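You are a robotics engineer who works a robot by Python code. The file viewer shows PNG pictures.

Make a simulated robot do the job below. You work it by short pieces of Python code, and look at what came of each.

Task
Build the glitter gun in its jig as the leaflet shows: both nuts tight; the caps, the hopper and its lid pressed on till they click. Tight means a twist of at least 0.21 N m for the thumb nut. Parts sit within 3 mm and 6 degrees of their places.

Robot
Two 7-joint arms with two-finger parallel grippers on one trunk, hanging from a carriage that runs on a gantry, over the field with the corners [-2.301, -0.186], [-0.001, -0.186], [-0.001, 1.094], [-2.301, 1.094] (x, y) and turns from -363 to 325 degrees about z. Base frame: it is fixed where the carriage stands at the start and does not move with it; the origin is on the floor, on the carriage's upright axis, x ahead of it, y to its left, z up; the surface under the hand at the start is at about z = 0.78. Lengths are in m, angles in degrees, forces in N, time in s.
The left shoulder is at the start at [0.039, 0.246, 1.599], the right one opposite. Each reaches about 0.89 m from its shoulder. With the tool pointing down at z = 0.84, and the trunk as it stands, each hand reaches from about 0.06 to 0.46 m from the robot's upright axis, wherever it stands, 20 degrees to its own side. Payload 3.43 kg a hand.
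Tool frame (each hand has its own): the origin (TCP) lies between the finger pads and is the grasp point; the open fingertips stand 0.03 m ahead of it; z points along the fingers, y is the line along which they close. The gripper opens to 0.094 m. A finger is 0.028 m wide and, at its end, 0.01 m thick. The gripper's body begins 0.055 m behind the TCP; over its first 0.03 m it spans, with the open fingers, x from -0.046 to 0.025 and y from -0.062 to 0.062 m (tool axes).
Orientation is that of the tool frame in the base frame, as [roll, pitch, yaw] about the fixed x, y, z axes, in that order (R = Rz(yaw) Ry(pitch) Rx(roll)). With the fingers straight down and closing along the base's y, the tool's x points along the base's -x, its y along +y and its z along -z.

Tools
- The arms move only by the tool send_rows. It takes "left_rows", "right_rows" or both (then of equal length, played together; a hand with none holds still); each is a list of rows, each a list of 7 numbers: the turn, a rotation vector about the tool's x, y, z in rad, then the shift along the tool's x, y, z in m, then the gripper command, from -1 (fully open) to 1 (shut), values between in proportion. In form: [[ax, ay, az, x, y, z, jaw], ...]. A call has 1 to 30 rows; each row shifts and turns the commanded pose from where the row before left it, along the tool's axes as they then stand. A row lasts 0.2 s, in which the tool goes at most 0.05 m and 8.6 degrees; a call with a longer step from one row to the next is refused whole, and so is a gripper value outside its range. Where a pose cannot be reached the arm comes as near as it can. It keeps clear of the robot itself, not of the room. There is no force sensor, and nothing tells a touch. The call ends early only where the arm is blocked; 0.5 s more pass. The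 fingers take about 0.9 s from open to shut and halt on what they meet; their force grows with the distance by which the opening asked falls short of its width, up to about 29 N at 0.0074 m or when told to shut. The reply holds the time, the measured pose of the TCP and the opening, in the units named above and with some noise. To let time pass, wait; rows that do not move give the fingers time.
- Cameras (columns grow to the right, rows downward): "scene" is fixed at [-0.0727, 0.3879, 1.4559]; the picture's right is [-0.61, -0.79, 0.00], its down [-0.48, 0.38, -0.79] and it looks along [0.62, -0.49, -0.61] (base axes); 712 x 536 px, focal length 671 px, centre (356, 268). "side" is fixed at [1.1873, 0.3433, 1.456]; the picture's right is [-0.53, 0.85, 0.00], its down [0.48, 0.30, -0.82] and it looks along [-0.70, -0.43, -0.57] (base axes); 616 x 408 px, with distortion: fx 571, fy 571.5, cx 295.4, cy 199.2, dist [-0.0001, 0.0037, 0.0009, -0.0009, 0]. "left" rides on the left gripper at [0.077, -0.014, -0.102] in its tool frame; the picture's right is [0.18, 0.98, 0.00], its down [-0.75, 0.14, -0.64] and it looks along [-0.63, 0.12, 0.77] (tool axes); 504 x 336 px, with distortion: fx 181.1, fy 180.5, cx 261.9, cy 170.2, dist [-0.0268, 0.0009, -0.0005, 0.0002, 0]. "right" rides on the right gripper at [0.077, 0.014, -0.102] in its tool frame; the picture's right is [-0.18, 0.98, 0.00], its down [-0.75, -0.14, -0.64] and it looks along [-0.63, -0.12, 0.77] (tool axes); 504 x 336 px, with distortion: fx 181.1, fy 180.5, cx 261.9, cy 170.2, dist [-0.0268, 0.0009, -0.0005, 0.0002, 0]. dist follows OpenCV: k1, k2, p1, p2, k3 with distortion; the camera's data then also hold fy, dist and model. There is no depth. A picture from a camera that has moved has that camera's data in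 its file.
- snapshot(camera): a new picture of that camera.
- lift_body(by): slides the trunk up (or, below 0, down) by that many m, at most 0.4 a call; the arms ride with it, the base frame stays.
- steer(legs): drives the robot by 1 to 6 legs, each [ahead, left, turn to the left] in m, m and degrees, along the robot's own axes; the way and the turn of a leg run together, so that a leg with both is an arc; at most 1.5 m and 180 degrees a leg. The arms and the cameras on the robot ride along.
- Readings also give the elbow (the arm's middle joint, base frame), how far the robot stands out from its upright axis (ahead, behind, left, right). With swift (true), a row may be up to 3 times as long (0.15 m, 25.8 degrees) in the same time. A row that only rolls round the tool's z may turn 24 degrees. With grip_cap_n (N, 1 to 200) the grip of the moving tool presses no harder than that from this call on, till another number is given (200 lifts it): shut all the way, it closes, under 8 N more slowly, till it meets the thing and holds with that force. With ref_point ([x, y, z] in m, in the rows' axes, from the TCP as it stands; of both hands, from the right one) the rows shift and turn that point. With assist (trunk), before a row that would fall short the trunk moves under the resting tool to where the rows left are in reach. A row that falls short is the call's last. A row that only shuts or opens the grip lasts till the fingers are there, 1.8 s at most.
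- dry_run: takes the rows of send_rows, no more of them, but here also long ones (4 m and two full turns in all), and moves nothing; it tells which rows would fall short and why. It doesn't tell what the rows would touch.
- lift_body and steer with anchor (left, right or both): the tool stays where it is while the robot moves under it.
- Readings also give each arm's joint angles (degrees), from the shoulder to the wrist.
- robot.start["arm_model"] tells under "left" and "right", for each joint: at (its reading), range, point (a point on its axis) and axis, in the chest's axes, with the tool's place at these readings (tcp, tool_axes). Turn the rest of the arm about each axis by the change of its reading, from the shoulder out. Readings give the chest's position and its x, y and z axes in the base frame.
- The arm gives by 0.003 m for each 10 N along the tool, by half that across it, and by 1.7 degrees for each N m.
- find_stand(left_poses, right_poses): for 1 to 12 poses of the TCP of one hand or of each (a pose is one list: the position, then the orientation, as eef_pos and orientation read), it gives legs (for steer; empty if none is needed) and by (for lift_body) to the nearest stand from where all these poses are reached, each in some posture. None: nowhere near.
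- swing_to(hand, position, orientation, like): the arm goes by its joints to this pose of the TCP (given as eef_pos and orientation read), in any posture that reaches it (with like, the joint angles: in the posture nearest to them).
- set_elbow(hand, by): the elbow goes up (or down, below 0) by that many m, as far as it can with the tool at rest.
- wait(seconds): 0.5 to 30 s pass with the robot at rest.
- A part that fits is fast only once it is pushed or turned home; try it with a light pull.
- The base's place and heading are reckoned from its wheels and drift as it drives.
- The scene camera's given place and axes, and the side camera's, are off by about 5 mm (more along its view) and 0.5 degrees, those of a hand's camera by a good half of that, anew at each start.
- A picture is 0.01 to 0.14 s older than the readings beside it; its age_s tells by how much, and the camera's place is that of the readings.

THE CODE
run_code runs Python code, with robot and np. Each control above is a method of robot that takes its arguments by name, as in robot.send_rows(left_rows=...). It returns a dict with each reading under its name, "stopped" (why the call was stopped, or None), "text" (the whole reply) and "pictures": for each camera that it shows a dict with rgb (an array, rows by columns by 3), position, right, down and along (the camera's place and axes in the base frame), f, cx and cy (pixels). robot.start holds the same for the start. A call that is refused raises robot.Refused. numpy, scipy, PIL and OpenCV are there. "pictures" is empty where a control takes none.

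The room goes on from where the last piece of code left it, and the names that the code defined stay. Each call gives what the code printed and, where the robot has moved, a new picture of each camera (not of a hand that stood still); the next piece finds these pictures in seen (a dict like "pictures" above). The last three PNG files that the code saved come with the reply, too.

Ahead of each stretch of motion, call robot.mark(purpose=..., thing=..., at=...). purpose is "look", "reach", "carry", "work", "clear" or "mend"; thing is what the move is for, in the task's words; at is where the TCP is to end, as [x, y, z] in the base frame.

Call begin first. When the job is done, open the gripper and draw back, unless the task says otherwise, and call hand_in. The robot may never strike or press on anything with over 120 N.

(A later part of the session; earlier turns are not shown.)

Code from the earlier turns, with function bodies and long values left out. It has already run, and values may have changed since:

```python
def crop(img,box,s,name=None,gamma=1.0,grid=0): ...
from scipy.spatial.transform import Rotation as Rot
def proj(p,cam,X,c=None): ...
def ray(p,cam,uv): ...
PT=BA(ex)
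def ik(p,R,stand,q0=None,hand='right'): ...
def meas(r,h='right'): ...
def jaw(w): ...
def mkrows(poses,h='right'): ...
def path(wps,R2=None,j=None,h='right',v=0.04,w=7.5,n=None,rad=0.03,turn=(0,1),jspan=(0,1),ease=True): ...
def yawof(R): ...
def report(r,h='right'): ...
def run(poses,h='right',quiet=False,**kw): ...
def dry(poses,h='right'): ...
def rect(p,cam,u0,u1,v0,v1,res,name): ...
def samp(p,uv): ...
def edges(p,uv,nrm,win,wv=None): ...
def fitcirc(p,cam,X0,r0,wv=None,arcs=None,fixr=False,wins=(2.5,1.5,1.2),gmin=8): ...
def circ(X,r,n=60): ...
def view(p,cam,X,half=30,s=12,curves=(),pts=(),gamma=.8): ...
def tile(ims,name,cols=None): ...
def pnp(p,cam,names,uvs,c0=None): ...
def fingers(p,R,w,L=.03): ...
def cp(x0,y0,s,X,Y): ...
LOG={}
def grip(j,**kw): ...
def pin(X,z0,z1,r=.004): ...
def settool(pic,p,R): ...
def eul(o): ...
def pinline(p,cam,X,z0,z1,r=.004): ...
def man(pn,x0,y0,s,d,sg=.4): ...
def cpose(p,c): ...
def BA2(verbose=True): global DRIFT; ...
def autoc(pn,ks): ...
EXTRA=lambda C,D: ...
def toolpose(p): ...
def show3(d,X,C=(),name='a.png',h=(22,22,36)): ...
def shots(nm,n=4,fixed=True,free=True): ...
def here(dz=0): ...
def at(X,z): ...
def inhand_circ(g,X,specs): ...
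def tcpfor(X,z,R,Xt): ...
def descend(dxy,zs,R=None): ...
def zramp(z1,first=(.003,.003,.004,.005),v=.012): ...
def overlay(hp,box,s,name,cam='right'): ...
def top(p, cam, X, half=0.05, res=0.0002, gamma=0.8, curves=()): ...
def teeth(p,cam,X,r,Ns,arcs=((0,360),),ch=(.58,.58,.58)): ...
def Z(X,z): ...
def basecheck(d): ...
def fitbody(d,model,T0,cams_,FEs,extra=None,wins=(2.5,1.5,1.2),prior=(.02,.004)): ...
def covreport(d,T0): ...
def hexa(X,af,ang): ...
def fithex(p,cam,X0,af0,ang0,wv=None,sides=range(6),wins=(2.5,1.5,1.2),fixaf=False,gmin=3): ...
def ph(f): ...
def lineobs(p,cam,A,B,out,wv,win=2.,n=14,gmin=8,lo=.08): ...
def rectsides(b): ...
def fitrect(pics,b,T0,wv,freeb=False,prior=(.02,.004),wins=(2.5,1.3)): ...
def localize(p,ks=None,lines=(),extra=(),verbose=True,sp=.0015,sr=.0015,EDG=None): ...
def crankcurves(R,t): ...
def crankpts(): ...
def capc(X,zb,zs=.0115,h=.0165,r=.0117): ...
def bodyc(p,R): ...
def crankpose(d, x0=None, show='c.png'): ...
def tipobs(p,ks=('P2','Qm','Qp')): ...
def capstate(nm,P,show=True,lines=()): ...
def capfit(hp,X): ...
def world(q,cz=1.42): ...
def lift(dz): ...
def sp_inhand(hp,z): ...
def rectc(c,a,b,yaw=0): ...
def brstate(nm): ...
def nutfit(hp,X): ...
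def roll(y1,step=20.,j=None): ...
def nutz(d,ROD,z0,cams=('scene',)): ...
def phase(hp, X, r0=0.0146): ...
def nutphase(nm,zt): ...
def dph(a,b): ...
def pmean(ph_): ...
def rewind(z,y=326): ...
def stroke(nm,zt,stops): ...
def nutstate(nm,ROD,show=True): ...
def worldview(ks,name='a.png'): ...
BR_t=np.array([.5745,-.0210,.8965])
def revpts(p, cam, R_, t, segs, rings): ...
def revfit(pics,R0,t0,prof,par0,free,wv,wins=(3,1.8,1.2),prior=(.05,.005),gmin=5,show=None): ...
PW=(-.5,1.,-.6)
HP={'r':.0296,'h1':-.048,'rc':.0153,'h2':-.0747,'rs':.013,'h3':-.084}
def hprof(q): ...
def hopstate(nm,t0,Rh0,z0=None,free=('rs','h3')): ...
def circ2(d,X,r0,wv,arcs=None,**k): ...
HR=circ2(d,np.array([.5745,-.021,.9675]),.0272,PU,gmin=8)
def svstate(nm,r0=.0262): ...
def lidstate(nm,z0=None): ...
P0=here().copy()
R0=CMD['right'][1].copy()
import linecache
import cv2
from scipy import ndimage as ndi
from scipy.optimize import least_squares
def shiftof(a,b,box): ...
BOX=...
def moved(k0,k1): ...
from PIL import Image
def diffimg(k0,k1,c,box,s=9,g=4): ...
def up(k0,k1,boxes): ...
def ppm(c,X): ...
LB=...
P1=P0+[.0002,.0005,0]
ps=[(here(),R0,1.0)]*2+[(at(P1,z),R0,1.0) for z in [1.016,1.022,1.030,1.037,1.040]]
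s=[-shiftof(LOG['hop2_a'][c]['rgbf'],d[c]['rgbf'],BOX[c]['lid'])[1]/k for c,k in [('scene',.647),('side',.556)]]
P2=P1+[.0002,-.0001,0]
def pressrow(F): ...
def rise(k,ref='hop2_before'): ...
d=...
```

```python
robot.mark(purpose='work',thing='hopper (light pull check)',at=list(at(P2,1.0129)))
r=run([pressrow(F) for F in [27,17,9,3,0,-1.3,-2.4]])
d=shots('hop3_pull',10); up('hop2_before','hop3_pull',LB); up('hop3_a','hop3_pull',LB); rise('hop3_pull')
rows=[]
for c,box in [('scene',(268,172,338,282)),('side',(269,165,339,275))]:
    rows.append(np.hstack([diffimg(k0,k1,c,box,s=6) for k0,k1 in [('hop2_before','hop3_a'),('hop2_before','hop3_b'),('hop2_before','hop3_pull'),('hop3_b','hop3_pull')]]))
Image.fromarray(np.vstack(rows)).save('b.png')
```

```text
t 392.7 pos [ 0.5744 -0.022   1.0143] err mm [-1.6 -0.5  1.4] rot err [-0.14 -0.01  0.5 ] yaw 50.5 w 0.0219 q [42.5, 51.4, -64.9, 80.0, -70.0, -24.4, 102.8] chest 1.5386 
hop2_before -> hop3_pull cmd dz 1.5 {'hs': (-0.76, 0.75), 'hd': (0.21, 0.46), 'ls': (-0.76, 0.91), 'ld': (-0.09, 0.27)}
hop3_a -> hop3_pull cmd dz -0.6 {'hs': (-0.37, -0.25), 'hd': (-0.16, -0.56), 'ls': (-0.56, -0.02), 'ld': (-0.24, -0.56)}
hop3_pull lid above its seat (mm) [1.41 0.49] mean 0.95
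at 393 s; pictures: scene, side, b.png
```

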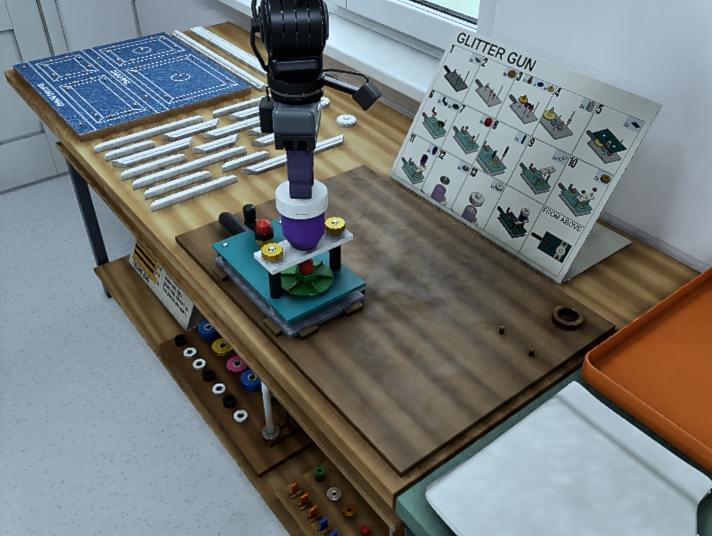

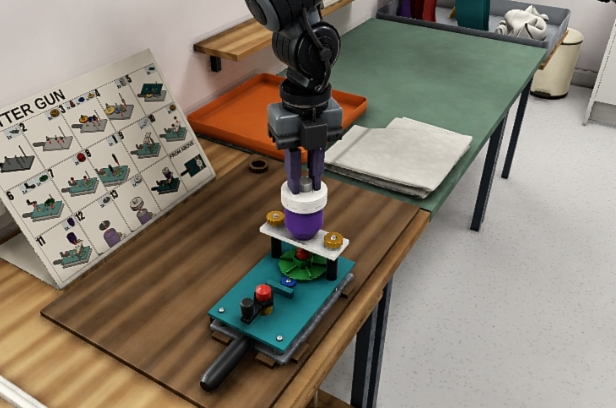

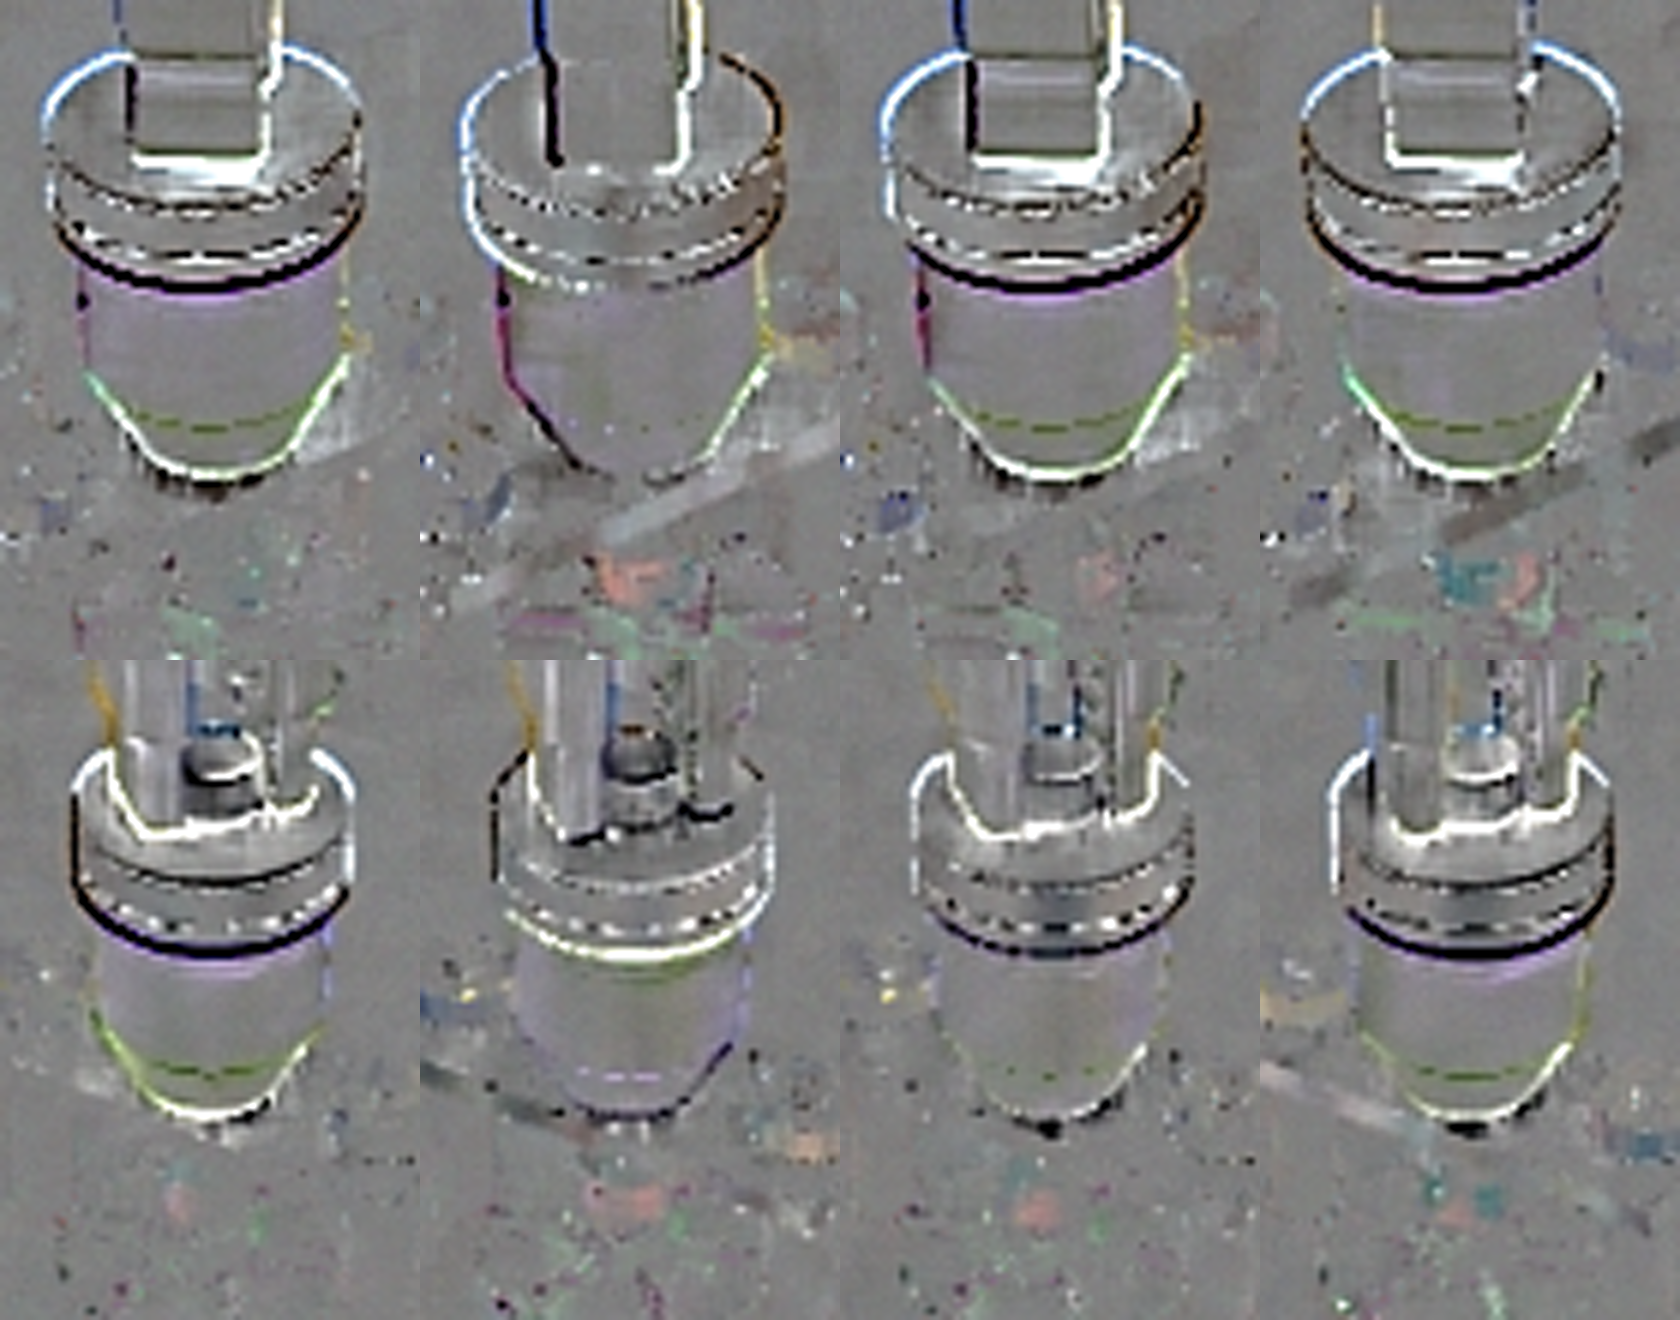

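```python
def ushift(a,b,box):
    x0,y0,x1,y1=box
    A=ndi.gaussian_filter(a.astype(float),(.6,.6,0)); B=ndi.gaussian_filter(b.astype(float),(.6,.6,0))
    yy,xx=np.mgrid[y0:y1,x0:x1].astype(float); ref=A[y0:y1,x0:x1]
    def res(p):
        s=np.stack([ndi.map_coordinates(B[y0-8:y1+8,x0-8:x1+8,c],[yy-y0+8,xx-x0+8+p[0]],order=3) for c in range(3)],-1)
        return (s*p[1]-ref).ravel()
    return least_squares(res,[0,1],x_scale=[1,.01]).x[0]
NB={'sR':('scene',(326,214,348,234)),'sL':('scene',(260,240,286,262)),'dL':('side',(264,208,283,228)),'dR':('side',(322,230,345,250))}
EB={'s_hiL':('scene',(277,215,287,219)),'s_loL':('scene',(279,226,287,233)),'s_coneL':('scene',(286,242,296,247)),'s_coneR':('scene',(312,241,322,246)),'d_R':('side',(318,210,327,218)),'d_coneL':('side',(287,229,297,234)),'d_coneR':('side',(311,231,319,236))}
ref='sv_pre'
for k in ['nut2_rel','hop_over3','hop_a','hop_b','hop_c','hop_pull','sv_pre','sv_down','lid_pre','lid_over','lid_a','lid_b0','lid_c','lid_e','lid_pull','hop2_a','hop2_b','hop2_before','hop2_pull','hop3_a','hop3_b','hop3_pull']:
    if 'scene' not in LOG[k]: continue
    n=' '.join('%s(%5.2f,%5.2f)'%(q,*shiftof(LOG[ref][c]['rgbf'],LOG[k][c]['rgbf'],b)) for q,(c,b) in NB.items())
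    e=' '.join('%5.2f'%ushift(LOG[ref][c]['rgbf'],LOG[k][c]['rgbf'],b) for q,(c,b) in EB.items())
    print('%-12s'%k,n,'|',e)
print(list(EB))
```

```text
nut2_rel     sR(-0.16, 0.06) sL(-20.00,-2.80) dL( 0.20, 0.25) dR( 0.37,-0.04) | -10.38  4.64 -8.00 -4.24 -0.15 -1.75 -4.54
hop_over3    sR(-0.07, 0.04) sL(-0.42,-0.09) dL(-0.22, 0.25) dR( 0.10, 0.23) |  0.46  3.17  4.57  2.21 -0.48 -1.62  0.71
hop_a        sR( 0.02, 0.03) sL(-0.36,-0.11) dL(-0.23, 0.23) dR( 0.08, 0.21) | -0.46 -0.34  2.30 -3.55  0.30  4.05 -2.36
hop_b        sR( 0.04, 0.02) sL(-0.31,-0.12) dL(-0.29, 0.21) dR(-0.01, 0.24) | -0.27 -0.38 -0.32 -0.42  0.07  0.52  0.18
hop_c        sR( 0.09, 0.02) sL(-0.31,-0.12) dL(-0.38, 0.25) dR( 0.01, 0.25) | -0.33 -0.42 -0.36 -0.43  0.12  0.65  0.16
hop_pull     sR( 0.21,-0.00) sL(-0.01,-0.02) dL(-0.36, 0.06) dR( 0.03,-0.00) | -0.05 -0.16 -0.02 -0.10  0.04  0.42 -0.05
sv_pre       sR( 0.00, 0.00) sL( 0.00, 0.00) dL( 0.00, 0.00) dR( 0.00, 0.00) |  0.00  0.00  0.00  0.00  0.00  0.00  0.00
sv_down      sR( 0.03, 0.01) sL(-0.01, 0.00) dL(-0.08, 0.06) dR( 0.01, 0.02) | -0.09 -0.15 -0.04  0.05  0.04 -0.03 -0.00
lid_pre      sR( 0.01, 0.00) sL(-0.00, 0.00) dL(-0.04,-0.01) dR(-0.01, 0.00) | -0.01 -0.00 -0.04  0.05  0.02  0.03 -0.03
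lid_over     sR( 0.01, 0.01) sL( 0.00, 0.01) dL(-0.14, 0.05) dR(-0.01, 0.00) |  0.04 -0.00 -0.04 -0.02  0.04 -0.04 -0.01
lid_a        sR( 0.02, 0.01) sL( 0.00, 0.01) dL(-0.19, 0.05) dR( 0.00, 0.01) | -0.64  0.00 -0.04 -0.01  0.23 -0.03 -0.01
lid_b0       sR( 0.05,-0.00) sL(-0.02, 0.01) dL(-0.23, 0.08) dR( 0.01, 0.04) | -2.69 -0.20 -0.02 -0.06  0.74 -0.02  0.05
lid_c        sR( 0.05,-0.01) sL(-0.06, 0.02) dL(-0.29, 0.07) dR( 0.01, 0.05) | -3.55 -0.38 -0.18 -0.31  1.47 -0.16  0.13
lid_e        sR( 0.04, 0.00) sL(-0.05, 0.01) dL(-0.22, 0.06) dR(-0.01, 0.02) | -3.44  0.05  0.15  0.26  1.05 -0.05 -0.05
lid_pull     sR( 0.07, 0.01) sL(-0.07, 0.02) dL(-0.22, 0.07) dR( 0.04, 0.03) |  0.25  0.60  2.85 -2.41 -0.02  2.43 -2.78
hop2_a       sR( 0.05, 0.00) sL(-0.05, 0.02) dL(-0.18, 0.06) dR( 0.02, 0.02) | -2.36  0.26  0.61 -0.26  0.44  0.80 -0.39
hop2_b       sR( 0.04,-0.00) sL(-0.05, 0.01) dL(-0.25, 0.07) dR( 0.01, 0.07) | -3.51 -0.17 -0.11  0.13  1.25  0.03  0.12
hop2_before  sR( 0.05, 0.01) sL(-0.04, 0.02) dL(-0.24, 0.06) dR(-0.01, 0.02) | -3.35  0.08 -0.03  0.17  1.04  0.04  0.03
hop2_pull    sR( 0.05,-0.00) sL(-0.06, 0.02) dL(-0.22, 0.07) dR( 0.03, 0.07) | -1.77  0.35  0.90 -0.22  0.15  0.35 -0.61
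hop3_a       sR( 0.04, 0.00) sL(-0.04, 0.02) dL(-0.19, 0.05) dR( 0.00, 0.03) | -2.41 -0.08  0.33 -0.71  0.59  0.96 -0.34
hop3_b       sR( 0.03, 0.02) sL(-0.08, 0.02) dL(-0.28, 0.08) dR(-0.03, 0.05) | -4.05 -0.44 -0.41 -0.37  1.55 -0.15  0.30
hop3_pull    sR( 0.03, 0.01) sL(-0.07,-0.00) dL(-0.20, 0.09) dR(-0.01, 0.04) | -2.68 -0.39  0.12 -0.82  0.68  0.21 -0.24
['s_hiL', 's_loL', 's_coneL', 's_coneR', 'd_R', 'd_coneL', 'd_coneR']
at 393 s; pictures: none, as the robot has not moved
```

```python
ks3=['red1_b','red1_c','red1_pull','red1_d','red1_pull2','red1_e','red1_f','red1_pull3','red1_pull4','red2_pre']
ims=[view(LOG[k]['side'],'side',PT['P1']+[0.004,0,-.002],19,10,gamma=.7) for k in ks3]
for im,k in zip(ims,ks3): cv2.putText(im,k,(100,370),cv2.FONT_HERSHEY_SIMPLEX,.8,(255,255,255),2)
tile(ims,'a.png',cols=5)
ims=[crop(LOG[k]['right']['rgbf'],(238,112,286,168),8,None,.6,10) for k in ks3[:-1]+['red1_over']]
for im,k in zip(ims,ks3[:-1]+['red1_over']): cv2.putText(im,k,(100,430),cv2.FONT_HERSHEY_SIMPLEX,.8,(255,255,255),2)
tile(ims,'b.png',cols=5)
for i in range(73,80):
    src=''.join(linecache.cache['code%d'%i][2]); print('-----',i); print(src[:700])
```

```text
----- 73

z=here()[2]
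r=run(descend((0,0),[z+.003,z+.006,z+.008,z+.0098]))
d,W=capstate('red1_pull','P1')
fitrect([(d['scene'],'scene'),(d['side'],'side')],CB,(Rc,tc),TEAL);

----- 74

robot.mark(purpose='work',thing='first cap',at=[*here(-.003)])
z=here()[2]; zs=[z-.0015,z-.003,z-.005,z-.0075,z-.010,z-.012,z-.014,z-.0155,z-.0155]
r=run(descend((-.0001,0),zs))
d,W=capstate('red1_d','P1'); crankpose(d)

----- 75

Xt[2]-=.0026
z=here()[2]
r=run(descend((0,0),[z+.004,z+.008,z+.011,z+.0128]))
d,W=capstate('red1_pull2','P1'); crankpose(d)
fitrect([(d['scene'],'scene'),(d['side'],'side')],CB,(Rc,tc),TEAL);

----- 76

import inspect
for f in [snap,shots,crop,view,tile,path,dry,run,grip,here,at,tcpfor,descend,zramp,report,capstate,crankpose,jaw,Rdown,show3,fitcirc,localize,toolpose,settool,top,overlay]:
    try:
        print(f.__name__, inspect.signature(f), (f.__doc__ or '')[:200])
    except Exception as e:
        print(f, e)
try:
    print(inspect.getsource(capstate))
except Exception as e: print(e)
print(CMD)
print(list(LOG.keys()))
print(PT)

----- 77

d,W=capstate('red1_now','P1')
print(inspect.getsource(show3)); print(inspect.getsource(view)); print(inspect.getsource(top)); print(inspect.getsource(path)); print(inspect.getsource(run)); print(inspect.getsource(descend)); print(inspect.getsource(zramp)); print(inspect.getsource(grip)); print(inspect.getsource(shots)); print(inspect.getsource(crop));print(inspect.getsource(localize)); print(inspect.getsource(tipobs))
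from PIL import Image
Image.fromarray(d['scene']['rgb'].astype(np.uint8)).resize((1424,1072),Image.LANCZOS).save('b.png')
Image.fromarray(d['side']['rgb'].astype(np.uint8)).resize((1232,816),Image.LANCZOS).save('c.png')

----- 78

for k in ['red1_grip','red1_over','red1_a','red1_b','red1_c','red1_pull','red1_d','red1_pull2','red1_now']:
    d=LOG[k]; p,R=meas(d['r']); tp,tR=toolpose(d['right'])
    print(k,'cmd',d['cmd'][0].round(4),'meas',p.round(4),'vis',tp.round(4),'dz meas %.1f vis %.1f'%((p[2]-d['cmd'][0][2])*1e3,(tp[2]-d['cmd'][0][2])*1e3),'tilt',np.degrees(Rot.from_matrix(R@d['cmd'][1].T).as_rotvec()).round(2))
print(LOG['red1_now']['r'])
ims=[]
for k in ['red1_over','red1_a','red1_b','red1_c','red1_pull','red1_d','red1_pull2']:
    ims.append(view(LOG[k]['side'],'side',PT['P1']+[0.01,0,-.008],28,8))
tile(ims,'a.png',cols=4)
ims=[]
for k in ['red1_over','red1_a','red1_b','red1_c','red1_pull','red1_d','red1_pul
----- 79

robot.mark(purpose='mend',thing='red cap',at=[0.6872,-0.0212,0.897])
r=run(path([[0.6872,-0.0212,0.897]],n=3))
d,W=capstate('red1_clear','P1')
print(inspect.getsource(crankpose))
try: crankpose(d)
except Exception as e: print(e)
at 393 s; pictures: a.png, b.png
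```

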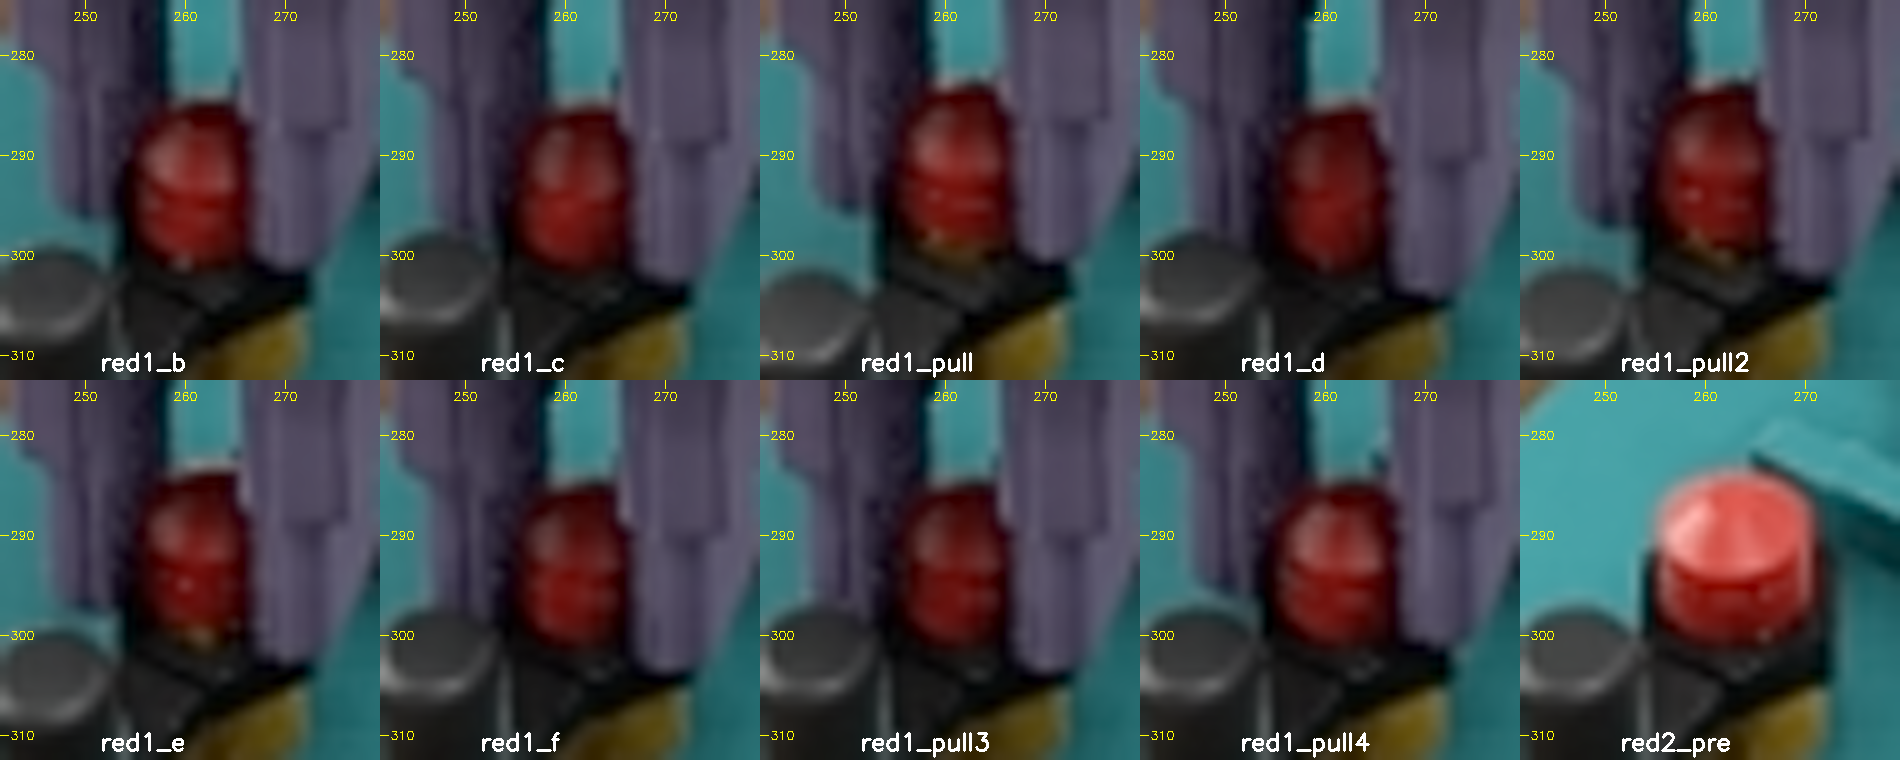

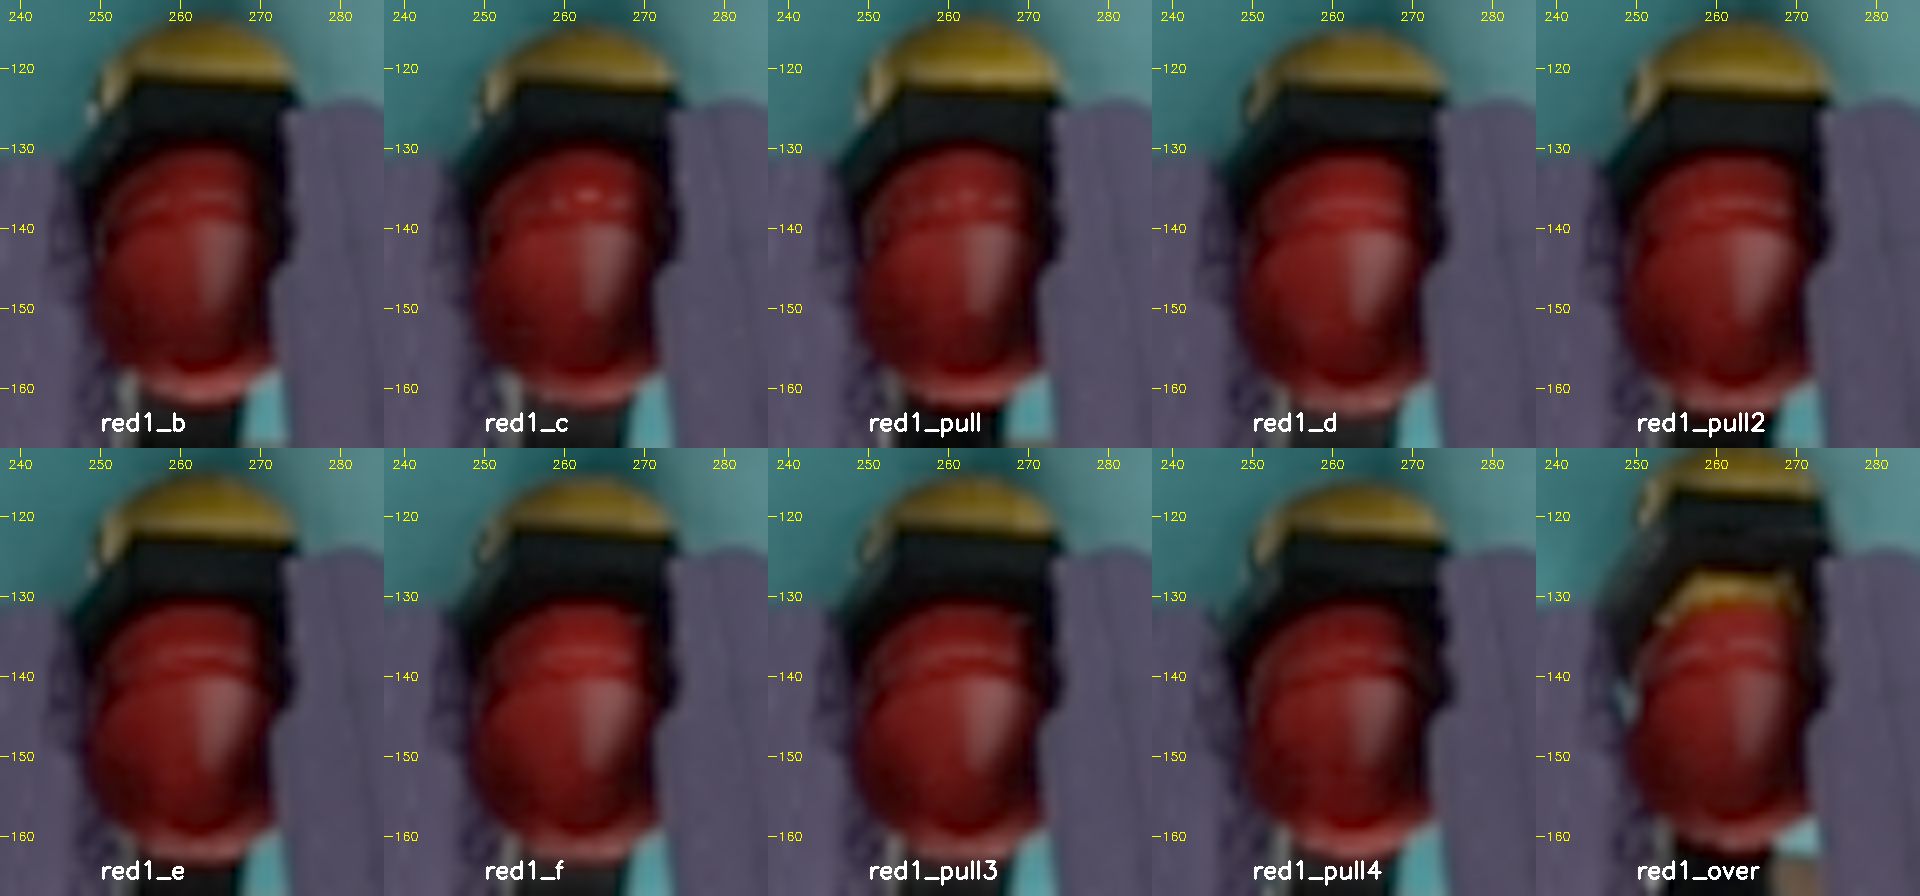

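```python
def cone(k,ref='sv_pre'):
    e={q:ushift(LOG[ref][c]['rgbf'],LOG[k][c]['rgbf'],b) for q,(c,b) in EB.items() if 'cone' in q or q=='s_loL'}
    s=(e['s_coneL']+e['s_coneR'])/2/.72; t=(e['d_coneL']+e['d_coneR'])/2/.63
    xy=np.linalg.solve([[-.61,-.79],[-.53,.85]],[s,t]); return xy
def lat(k,ref,bs,bd,sc=(.75,.66)):
    a=shiftof(LOG[ref]['scene']['rgbf'],LOG[k]['scene']['rgbf'],bs); b=shiftof(LOG[ref]['side']['rgbf'],LOG[k]['side']['rgbf'],bd)
    X=np.array([.574,-.021,.965 if sc[0]<.78 else 1.085]); J=[]
    for c in ['scene','side']:
        p=LOG[k][c]; u0=proj(p,c,X)[0]; J.append(np.array([proj(p,c,X+1e-3*e)[0]-u0 for e in np.eye(3)]).T)
    return np.linalg.lstsq(np.vstack(J),np.r_[a,b],rcond=None)[0]
def state(k):
    l=lat(k,'hop2_before',BOX['scene']['lid'],BOX['side']['lid']); h=lat(k,'hop2_before',LB['hs'][1],LB['hd'][1],sc=(.8,.7))
    g=shiftof(LOG['sv_pre']['scene']['rgbf'],LOG[k]['scene']['rgbf'],NB['sL'][1])
    print('%-11s cmd'%k,((LOG[k]['cmd'][0]-at(P2,1.01204))*1e3).round(2),'cone',cone(k).round(2),'lid',l.round(2),'hand',h.round(2),'gun',g.round(2),'w',LOG[k]['r']['right_gripper_width']); return l,h
for k in ['lid_a','lid_b0','lid_c','lid_e','hop2_a','hop2_b','hop2_before','hop2_pull','hop3_a','hop3_b','hop3_pull']: state(k)
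HC={'hs':('scene',(240,150,285,185)),'hd':('side',(240,240,290,272))}
for k in ['red1_pull','red1_pull2','red1_pull3','red1_pull4']: up('red1_e',k,HC)
HC2={'hs':('scene',(285,195,325,225)),'hd':('side',(282,185,325,215))}
up('red2_a','red2_pull',HC2); up('red2_a','red2_b',HC2)
tile([crop(LOG[k][c]['rgbf'],(220,130,350,310),3,None,.7,10) for k in ['red1_e','red2_a'] for c in ['scene','side']],'b.png',cols=4)
P3=P2+[-.00005,-.0003,0]
dry([(at(P3,z),R0,1.0) for z in [1.02,1.03,1.04,1.05]])
```

```text
lid_a       cmd [-0.4  -0.4   3.46] cone [0.05 0.  ] lid [-0.29  0.67  3.63] hand [-0.25  0.88  3.81] gun [0.   0.01] w 0.022
lid_b0      cmd [-0.4  -0.4  -1.04] cone [0.03 0.05] lid [0.15 0.56 1.23] hand [0.22 0.91 1.21] gun [-0.02  0.01] w 0.022
lid_c       cmd [-0.4  -0.4  -8.04] cone [0.33 0.18] lid [1.62 0.71 0.17] hand [2.43 1.09 0.13] gun [-0.06  0.02] w 0.022
lid_e       cmd [-0.4  -0.4  -0.04] cone [-0.19 -0.22] lid [0.21 0.3  0.15] hand [0.17 0.36 0.08] gun [-0.05  0.01] w 0.022
hop2_a      cmd [-0.4  -0.4   1.46] cone [-0.49  0.08] lid [-0.38 -0.15  1.29] hand [-0.61  0.17  1.22] gun [-0.05  0.02] w 0.0223
hop2_b      cmd [-1.45 -0.4  -6.34] cone [-0.11  0.07] lid [0.01 0.3  0.01] hand [ 0.33  0.49 -0.01] gun [-0.05  0.01] w 0.0219
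hop2_before cmd [-0.5  -0.4  -0.64] cone [-0.13 -0.02] lid [0. 0. 0.] hand [0. 0. 0.] gun [-0.04  0.02] w 0.023
hop2_pull   cmd [-0.5  -0.4   1.46] cone [-0.26 -0.4 ] lid [-0.1  -0.47  1.34] hand [-0.3  -0.49  1.24] gun [-0.06  0.02] w 0.0231
hop3_a      cmd [0.   0.   1.46] cone [-0.17  0.47] lid [-0.02  0.19  1.56] hand [-0.07  0.41  1.73] gun [-0.04  0.02] w 0.0219
hop3_b      cmd [ -1.98  -0.43 -10.64] cone [0.39 0.38] lid [ 0.68  0.83 -0.03] hand [ 0.06  1.3  -0.13] gun [-0.08  0.02] w 0.0219
hop3_pull   cmd [0.   0.   0.88] cone [0.46 0.26] lid [0.97 0.46 1.17] hand [0.51 0.68 1.05] gun [-0.07 -0.  ] w 0.0219
red1_e -> red1_pull cmd dz 4.1 {'hs': (-0.18, 2.64), 'hd': (0.19, 2.36)}
red1_e -> red1_pull2 cmd dz 1.4 {'hs': (-0.23, 0.83), 'hd': (0.24, 0.56)}
red1_e -> red1_pull3 cmd dz -0.7 {'hs': (0.01, -1.1), 'hd': (0.02, -1.26)}
red1_e -> red1_pull4 cmd dz 4.0 {'hs': (1.08, 0.69), 'hd': (0.47, 1.79)}
red2_a -> red2_pull cmd dz 1.5 {'hs': (-0.05, 0.33), 'hd': (0.0, 0.21)}
red2_a -> red2_b cmd dz -11.3 {'hs': (-0.14, -2.56), 'hd': (-0.02, -2.51)}
every row is in reach
at 393 s; pictures: scene, side, b.png
```

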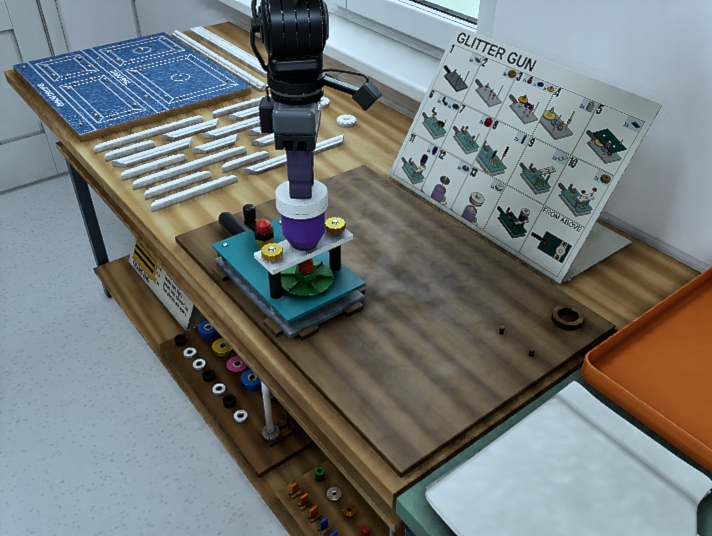

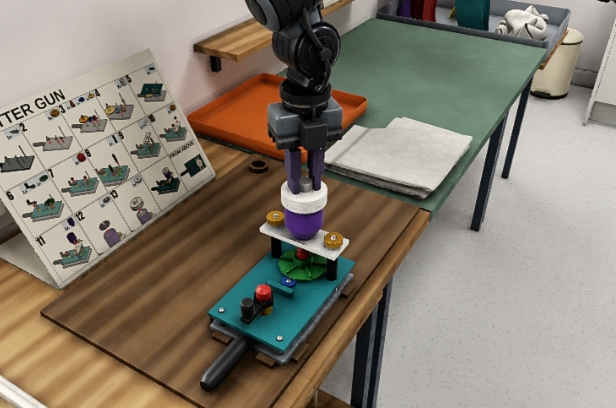

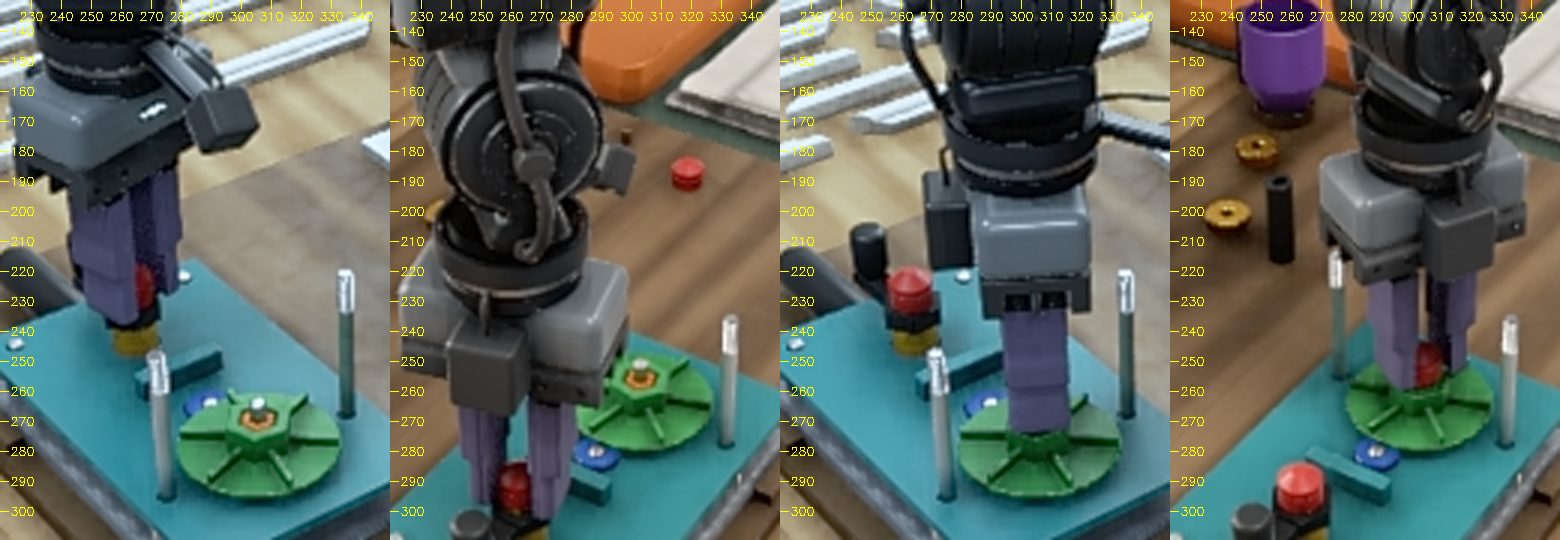

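```python
robot.mark(purpose='mend',thing='hopper',at=list(at(P3,1.048)))
r=run([(at(P3,z),R0,1.0) for z in [1.017,1.026,1.037,1.045,1.048]])
robot.mark(purpose='work',thing='hopper',at=list(at(P3,1.012)))
r=run([(at(P3,z),R0,1.0) for z in [1.044,1.035,1.027,1.021,1.017,1.0142]])
d=shots('hop4_a',10); state('hop4_a');
```

```text
t 394.1 pos [ 0.572  -0.0225  1.0483] err mm [-3.9 -0.7  0.3] rot err [-0.19 -0.23  0.5 ] yaw 50.5 w 0.0219 q [44.1, 53.8, -63.1, 85.3, -75.0, -24.2, 107.0] chest 1.5385 
t 396.4 pos [ 0.5744 -0.023   1.0153] err mm [-1.5 -1.2  1.1] rot err [0.14 0.01 0.4 ] yaw 50.4 w 0.0219 q [42.1, 51.7, -64.2, 80.3, -70.1, -24.5, 102.6] chest 1.5385 
hop4_a      cmd [-0.05 -0.3   2.16] cone [ 0.4  -0.57] lid [ 0.78 -0.72  2.16] hand [ 0.55 -0.67  2.03] gun [-0.1  0. ] w 0.0219
at 396 s; pictures: scene, side
```

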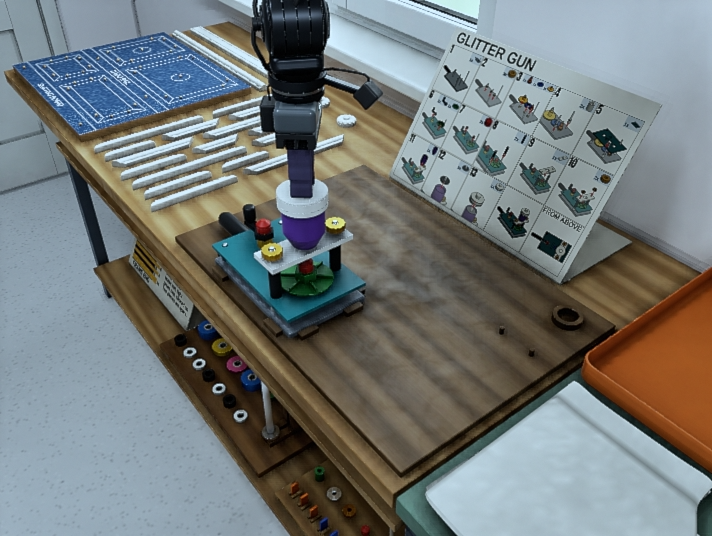

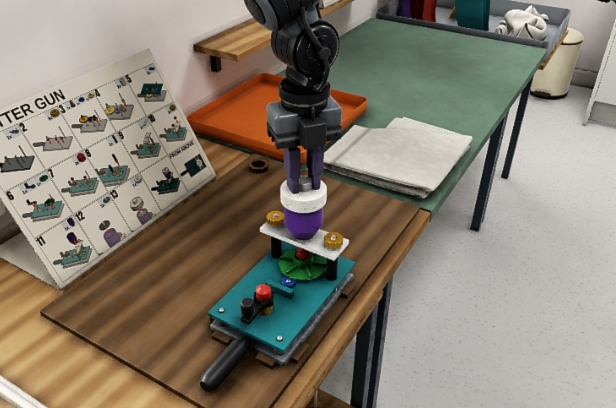

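```python
P4=P3+[-.00055,.0006,0]
def pressrow(F,dxy=(0,0)):
    G=max(F,0)
    return (np.array([P4[0]-.00005*G+dxy[0],P4[1]-.00002*G+dxy[1],1.01204-.0003*F]),Rot.from_euler('xy',[.008*G,-.014*G],degrees=True).as_matrix()@R0,1.0)
robot.mark(purpose='work',thing='hopper',at=list(at(P4,1.012)))
r=run([pressrow(F) for F in [-6,-4,-2,0,2.5,5]],grip_cap_n=4)
d=shots('hop4_b',10); state('hop4_b');
```

```text
t 397.8 pos [ 0.5732 -0.0217  1.013 ] err mm [-1.9 -0.4  2.5] rot err [ 0.04  0.01 -0.2 ] yaw 49.8 w 0.0232 q [42.0, 51.4, -64.2, 79.8, -70.0, -24.5, 102.8] chest 1.5386 
hop4_b      cmd [-0.85  0.2  -1.5 ] cone [ 0.37 -0.16] lid [ 0.98 -0.21  0.91] hand [ 1.52 -0.28  1.01] gun [-0.09 -0.  ] w 0.0232
at 398 s; pictures: scene, side
```

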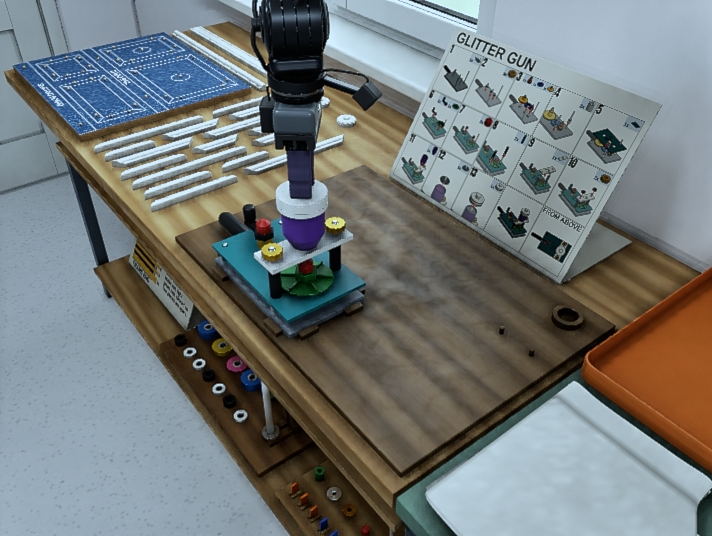

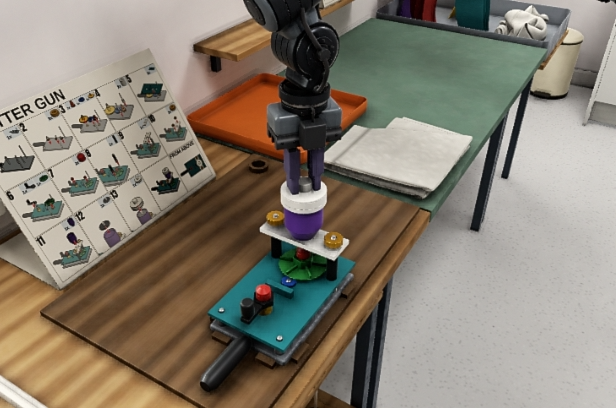

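```python
r=run([pressrow(6,(-.0004,.00015)),pressrow(7,(-.0008,.0003))])
d=shots('hop4_c',10); state('hop4_c');
```

```text
t 398.2 pos [ 0.5737 -0.0216  1.0133] err mm [-0.5 -0.6  3.4] rot err [ 0.03 -0.11 -0.2 ] yaw 49.8 w 0.0231 q [41.9, 51.4, -64.2, 80.0, -69.9, -24.7, 103.0] chest 1.5385 
hop4_c      cmd [-1.75  0.46 -2.1 ] cone [ 0.39 -0.29] lid [ 0.68 -0.06  0.05] hand [ 0.54 -0.06  0.04] gun [-0.05 -0.01] w 0.0231
at 398 s; pictures: scene, side
```

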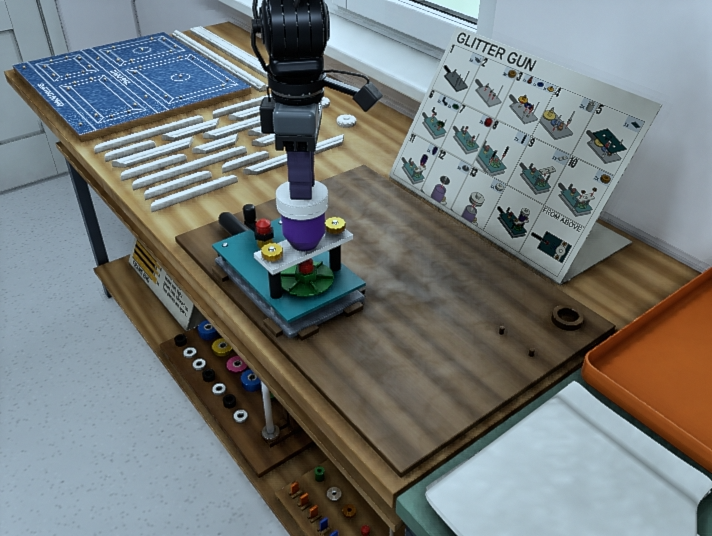

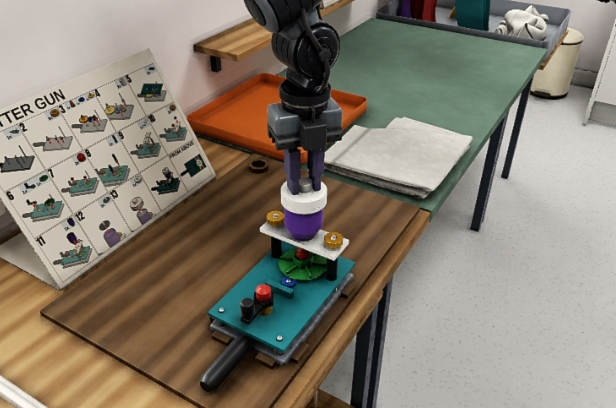

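```python
PATCH=[((223,76),.91,11),((251,24),.83,9),((216,149),.87,7),((186,138),.83,8),((308,88),.82,10),((270,72),.85,10),((198,168),.83,9),((30,150),.78,16),((90,170),.78,16),((60,245),.78,18),((140,205),.78,14),((34,88),.79,10),((395,18),.78,14),((456,252),None,12),((456,290),None,14),((25,300),None,12)]
def handmove(k0,k):
    a=LOG[k0]['right']; b=LOG[k]['right']; tp,tR=toolpose(a); rows=[]; y=[]
    A=np.pad(a['rgbf'],((16,16),(16,16),(0,0)),mode='edge'); B=np.pad(b['rgbf'],((16,16),(16,16),(0,0)),mode='edge')
    for (u,v),z,h in PATCH:
        t,dv=ray(a,'right',np.array([[u,v]],float)); dv=dv[0]/np.linalg.norm(dv[0])
        X=t+dv*((z-t[2])/dv[2] if z is not None else 1.6)
        s=shiftof(A,B,(u-h+16,v-h+16,u+h+16,v+h+16)); u0=proj(a,'right',X)[0]; J=[]
        for e in np.eye(3): J.append(proj(a,'right',X-1e-3*e)[0]-u0)
        for e in np.eye(3): J.append((proj(a,'right',tp+Rot.from_rotvec(-np.radians(.1)*e).apply(X-tp))[0]-u0)*10)
        rows.append(np.array(J).T); y.append(s)
    J=np.vstack(rows); y=np.concatenate(y); s=least_squares(lambda x:J@x-y,np.zeros(6),loss='soft_l1',f_scale=.05)
    c0,c1=LOG[k0]['cmd'],LOG[k]['cmd']; dc=np.r_[(c1[0]-c0[0])*1e3,np.degrees(Rot.from_matrix(c1[1]@c0[1].T).as_rotvec())]
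    print('%-11s tcp mm'%k,s.x[:3].round(2),'deg',s.x[3:].round(2),'| minus cmd',(s.x-dc)[:3].round(2),(s.x-dc)[3:].round(2),'res %.3f'%np.median(abs(s.fun))); return s.x
for k in ['lid_a','lid_b0','lid_c','lid_e','hop2_a','hop2_b','hop2_before','hop2_pull','hop2_pull2','hop3_a','hop3_b','hop3_pull','hop4_b','hop4_c']: handmove('hop4_a',k)
```

```text
lid_a       tcp mm [-0.95  1.45  1.33] deg [-0.14  0.13 -0.04] | minus cmd [-0.6   1.55  0.03] [-0.14  0.13 -0.04] res 0.078
lid_b0      tcp mm [-0.66  1.37 -1.04] deg [-0.16  0.13 -0.04] | minus cmd [-0.31  1.47  2.16] [-0.16  0.13 -0.04] res 0.079
lid_c       tcp mm [ 0.7   1.62 -2.37] deg [-0.23  0.45 -0.01] | minus cmd [1.05 1.72 7.83] [-0.23  0.45 -0.01] res 0.063
lid_e       tcp mm [-0.65  0.97 -2.14] deg [-0.12  0.04 -0.02] | minus cmd [-0.3   1.07  0.06] [-0.12  0.04 -0.02] res 0.063
hop2_a      tcp mm [-1.21  0.72 -1.48] deg [-0.07 -0.05 -0.02] | minus cmd [-0.86  0.82 -0.78] [-0.07 -0.05 -0.02] res 0.081
hop2_b      tcp mm [-0.7   1.11 -2.4 ] deg [-0.13  0.11 -0.03] | minus cmd [0.7  1.21 6.1 ] [-0.13  0.45 -0.03] res 0.068
hop2_before tcp mm [-0.66  0.84 -2.23] deg [-0.    0.08 -0.01] | minus cmd [-0.21  0.94  0.57] [-0.    0.11 -0.01] res 0.104
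hop2_pull   tcp mm [-0.77  0.3  -1.06] deg [ 0.01  0.02 -0.04] | minus cmd [-0.32  0.4  -0.36] [ 0.01  0.02 -0.04] res 0.100
hop2_pull2  tcp mm [-1.22 -0.03  1.68] deg [ 0.02 -0.05 -0.05] | minus cmd [-1.07 -0.43 -0.62] [ 0.02 -0.05 -0.05] res 0.102
hop3_a      tcp mm [-0.8   1.05 -0.54] deg [-0.01  0.06 -0.02] | minus cmd [-0.85  0.75  0.16] [-0.01  0.06 -0.02] res 0.038
hop3_b      tcp mm [-0.35  1.56 -1.84] deg [-0.27 -0.08 -0.03] | minus cmd [ 1.58  1.7  10.96] [-0.27  0.49 -0.03] res 0.068
hop3_pull   tcp mm [-0.09  0.94 -0.63] deg [-0.16 -0.02  0.01] | minus cmd [-0.14  0.64  0.65] [-0.16 -0.02  0.01] res 0.058
hop4_b      tcp mm [ 0.57  0.54 -0.39] deg [-0.02  0.29 -0.46] | minus cmd [1.37 0.04 3.27] [-0.06  0.36 -0.46] res 0.167
hop4_c      tcp mm [-0.19  0.51 -0.66] deg [-0.06  0.15 -0.44] | minus cmd [ 1.51 -0.25  3.6 ] [-0.12  0.25 -0.44] res 0.170
at 398 s; pictures: none, as the robot has not moved
```

```python
def row(dx,dy,dz,F=0):
    return (np.array([P2[0]+dx*1e-3,P2[1]+dy*1e-3,1.01204+dz*1e-3]),Rot.from_euler('xy',[.008*F,-.014*F],degrees=True).as_matrix()@R0,1.0)
r=run([row(-1.8,.38,-3.2,10),row(-1.9,.3,-4.2,14)])
d=shots('hop4_d',10); state('hop4_d'); handmove('hop4_c','hop4_d')
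r=run([row(-1.6,.3,-3.0,10),row(-1.25,.25,-1.8,6),row(-.95,.2,-.9,3),row(-.75,.15,-.4,1)],grip_cap_n=2)
d=shots('hop4_e',10); state('hop4_e'); handmove('hop4_c','hop4_e'); handmove('hop4_a','hop4_e');
```

```text
t 398.8 pos [ 0.5738 -0.0215  1.0132] err mm [-0.3 -0.3  5.4] rot err [-0.02 -0.01 -0.2 ] yaw 49.8 w 0.0231 q [41.8, 51.3, -64.2, 80.0, -69.9, -24.7, 102.9] chest 1.5387 
hop4_d      cmd [-1.9  0.3 -4.2] cone [ 0.55 -0.3 ] lid [ 0.68 -0.03  0.04] hand [ 0.64 -0.01  0.01] gun [-0.07 -0.01] w 0.0231
hop4_d      tcp mm [ 0.04  0.08 -0.02] deg [0.   0.01 0.  ] | minus cmd [0.19 0.24 2.08] [-0.05  0.11 -0.  ] res 0.050
t 400.4 pos [ 0.5716 -0.0222  1.0129] err mm [-3.6 -0.9  1.3] rot err [ 0.02 -0.27 -0.  ] yaw 50.0 w 0.0231 q [41.9, 51.3, -64.2, 80.1, -70.0, -24.9, 102.9] chest 1.5385 
hop4_e      cmd [-0.75  0.15 -0.4 ] cone [0.11 0.09] lid [0.08 0.15 0.04] hand [-0.14  0.2   0.07] gun [-0.06  0.  ] w 0.0231
hop4_e      tcp mm [-0.64  0.35 -0.28] deg [-0.04 -0.06  0.22] | minus cmd [-1.64  0.66 -1.98] [ 0.01 -0.14  0.22] res 0.076
hop4_e      tcp mm [-0.99  0.97 -1.59] deg [-0.09 -0.02 -0.22] | minus cmd [-0.29  0.52  0.97] [-0.1  -0.01 -0.22] res 0.118
at 400 s; pictures: scene, side
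```

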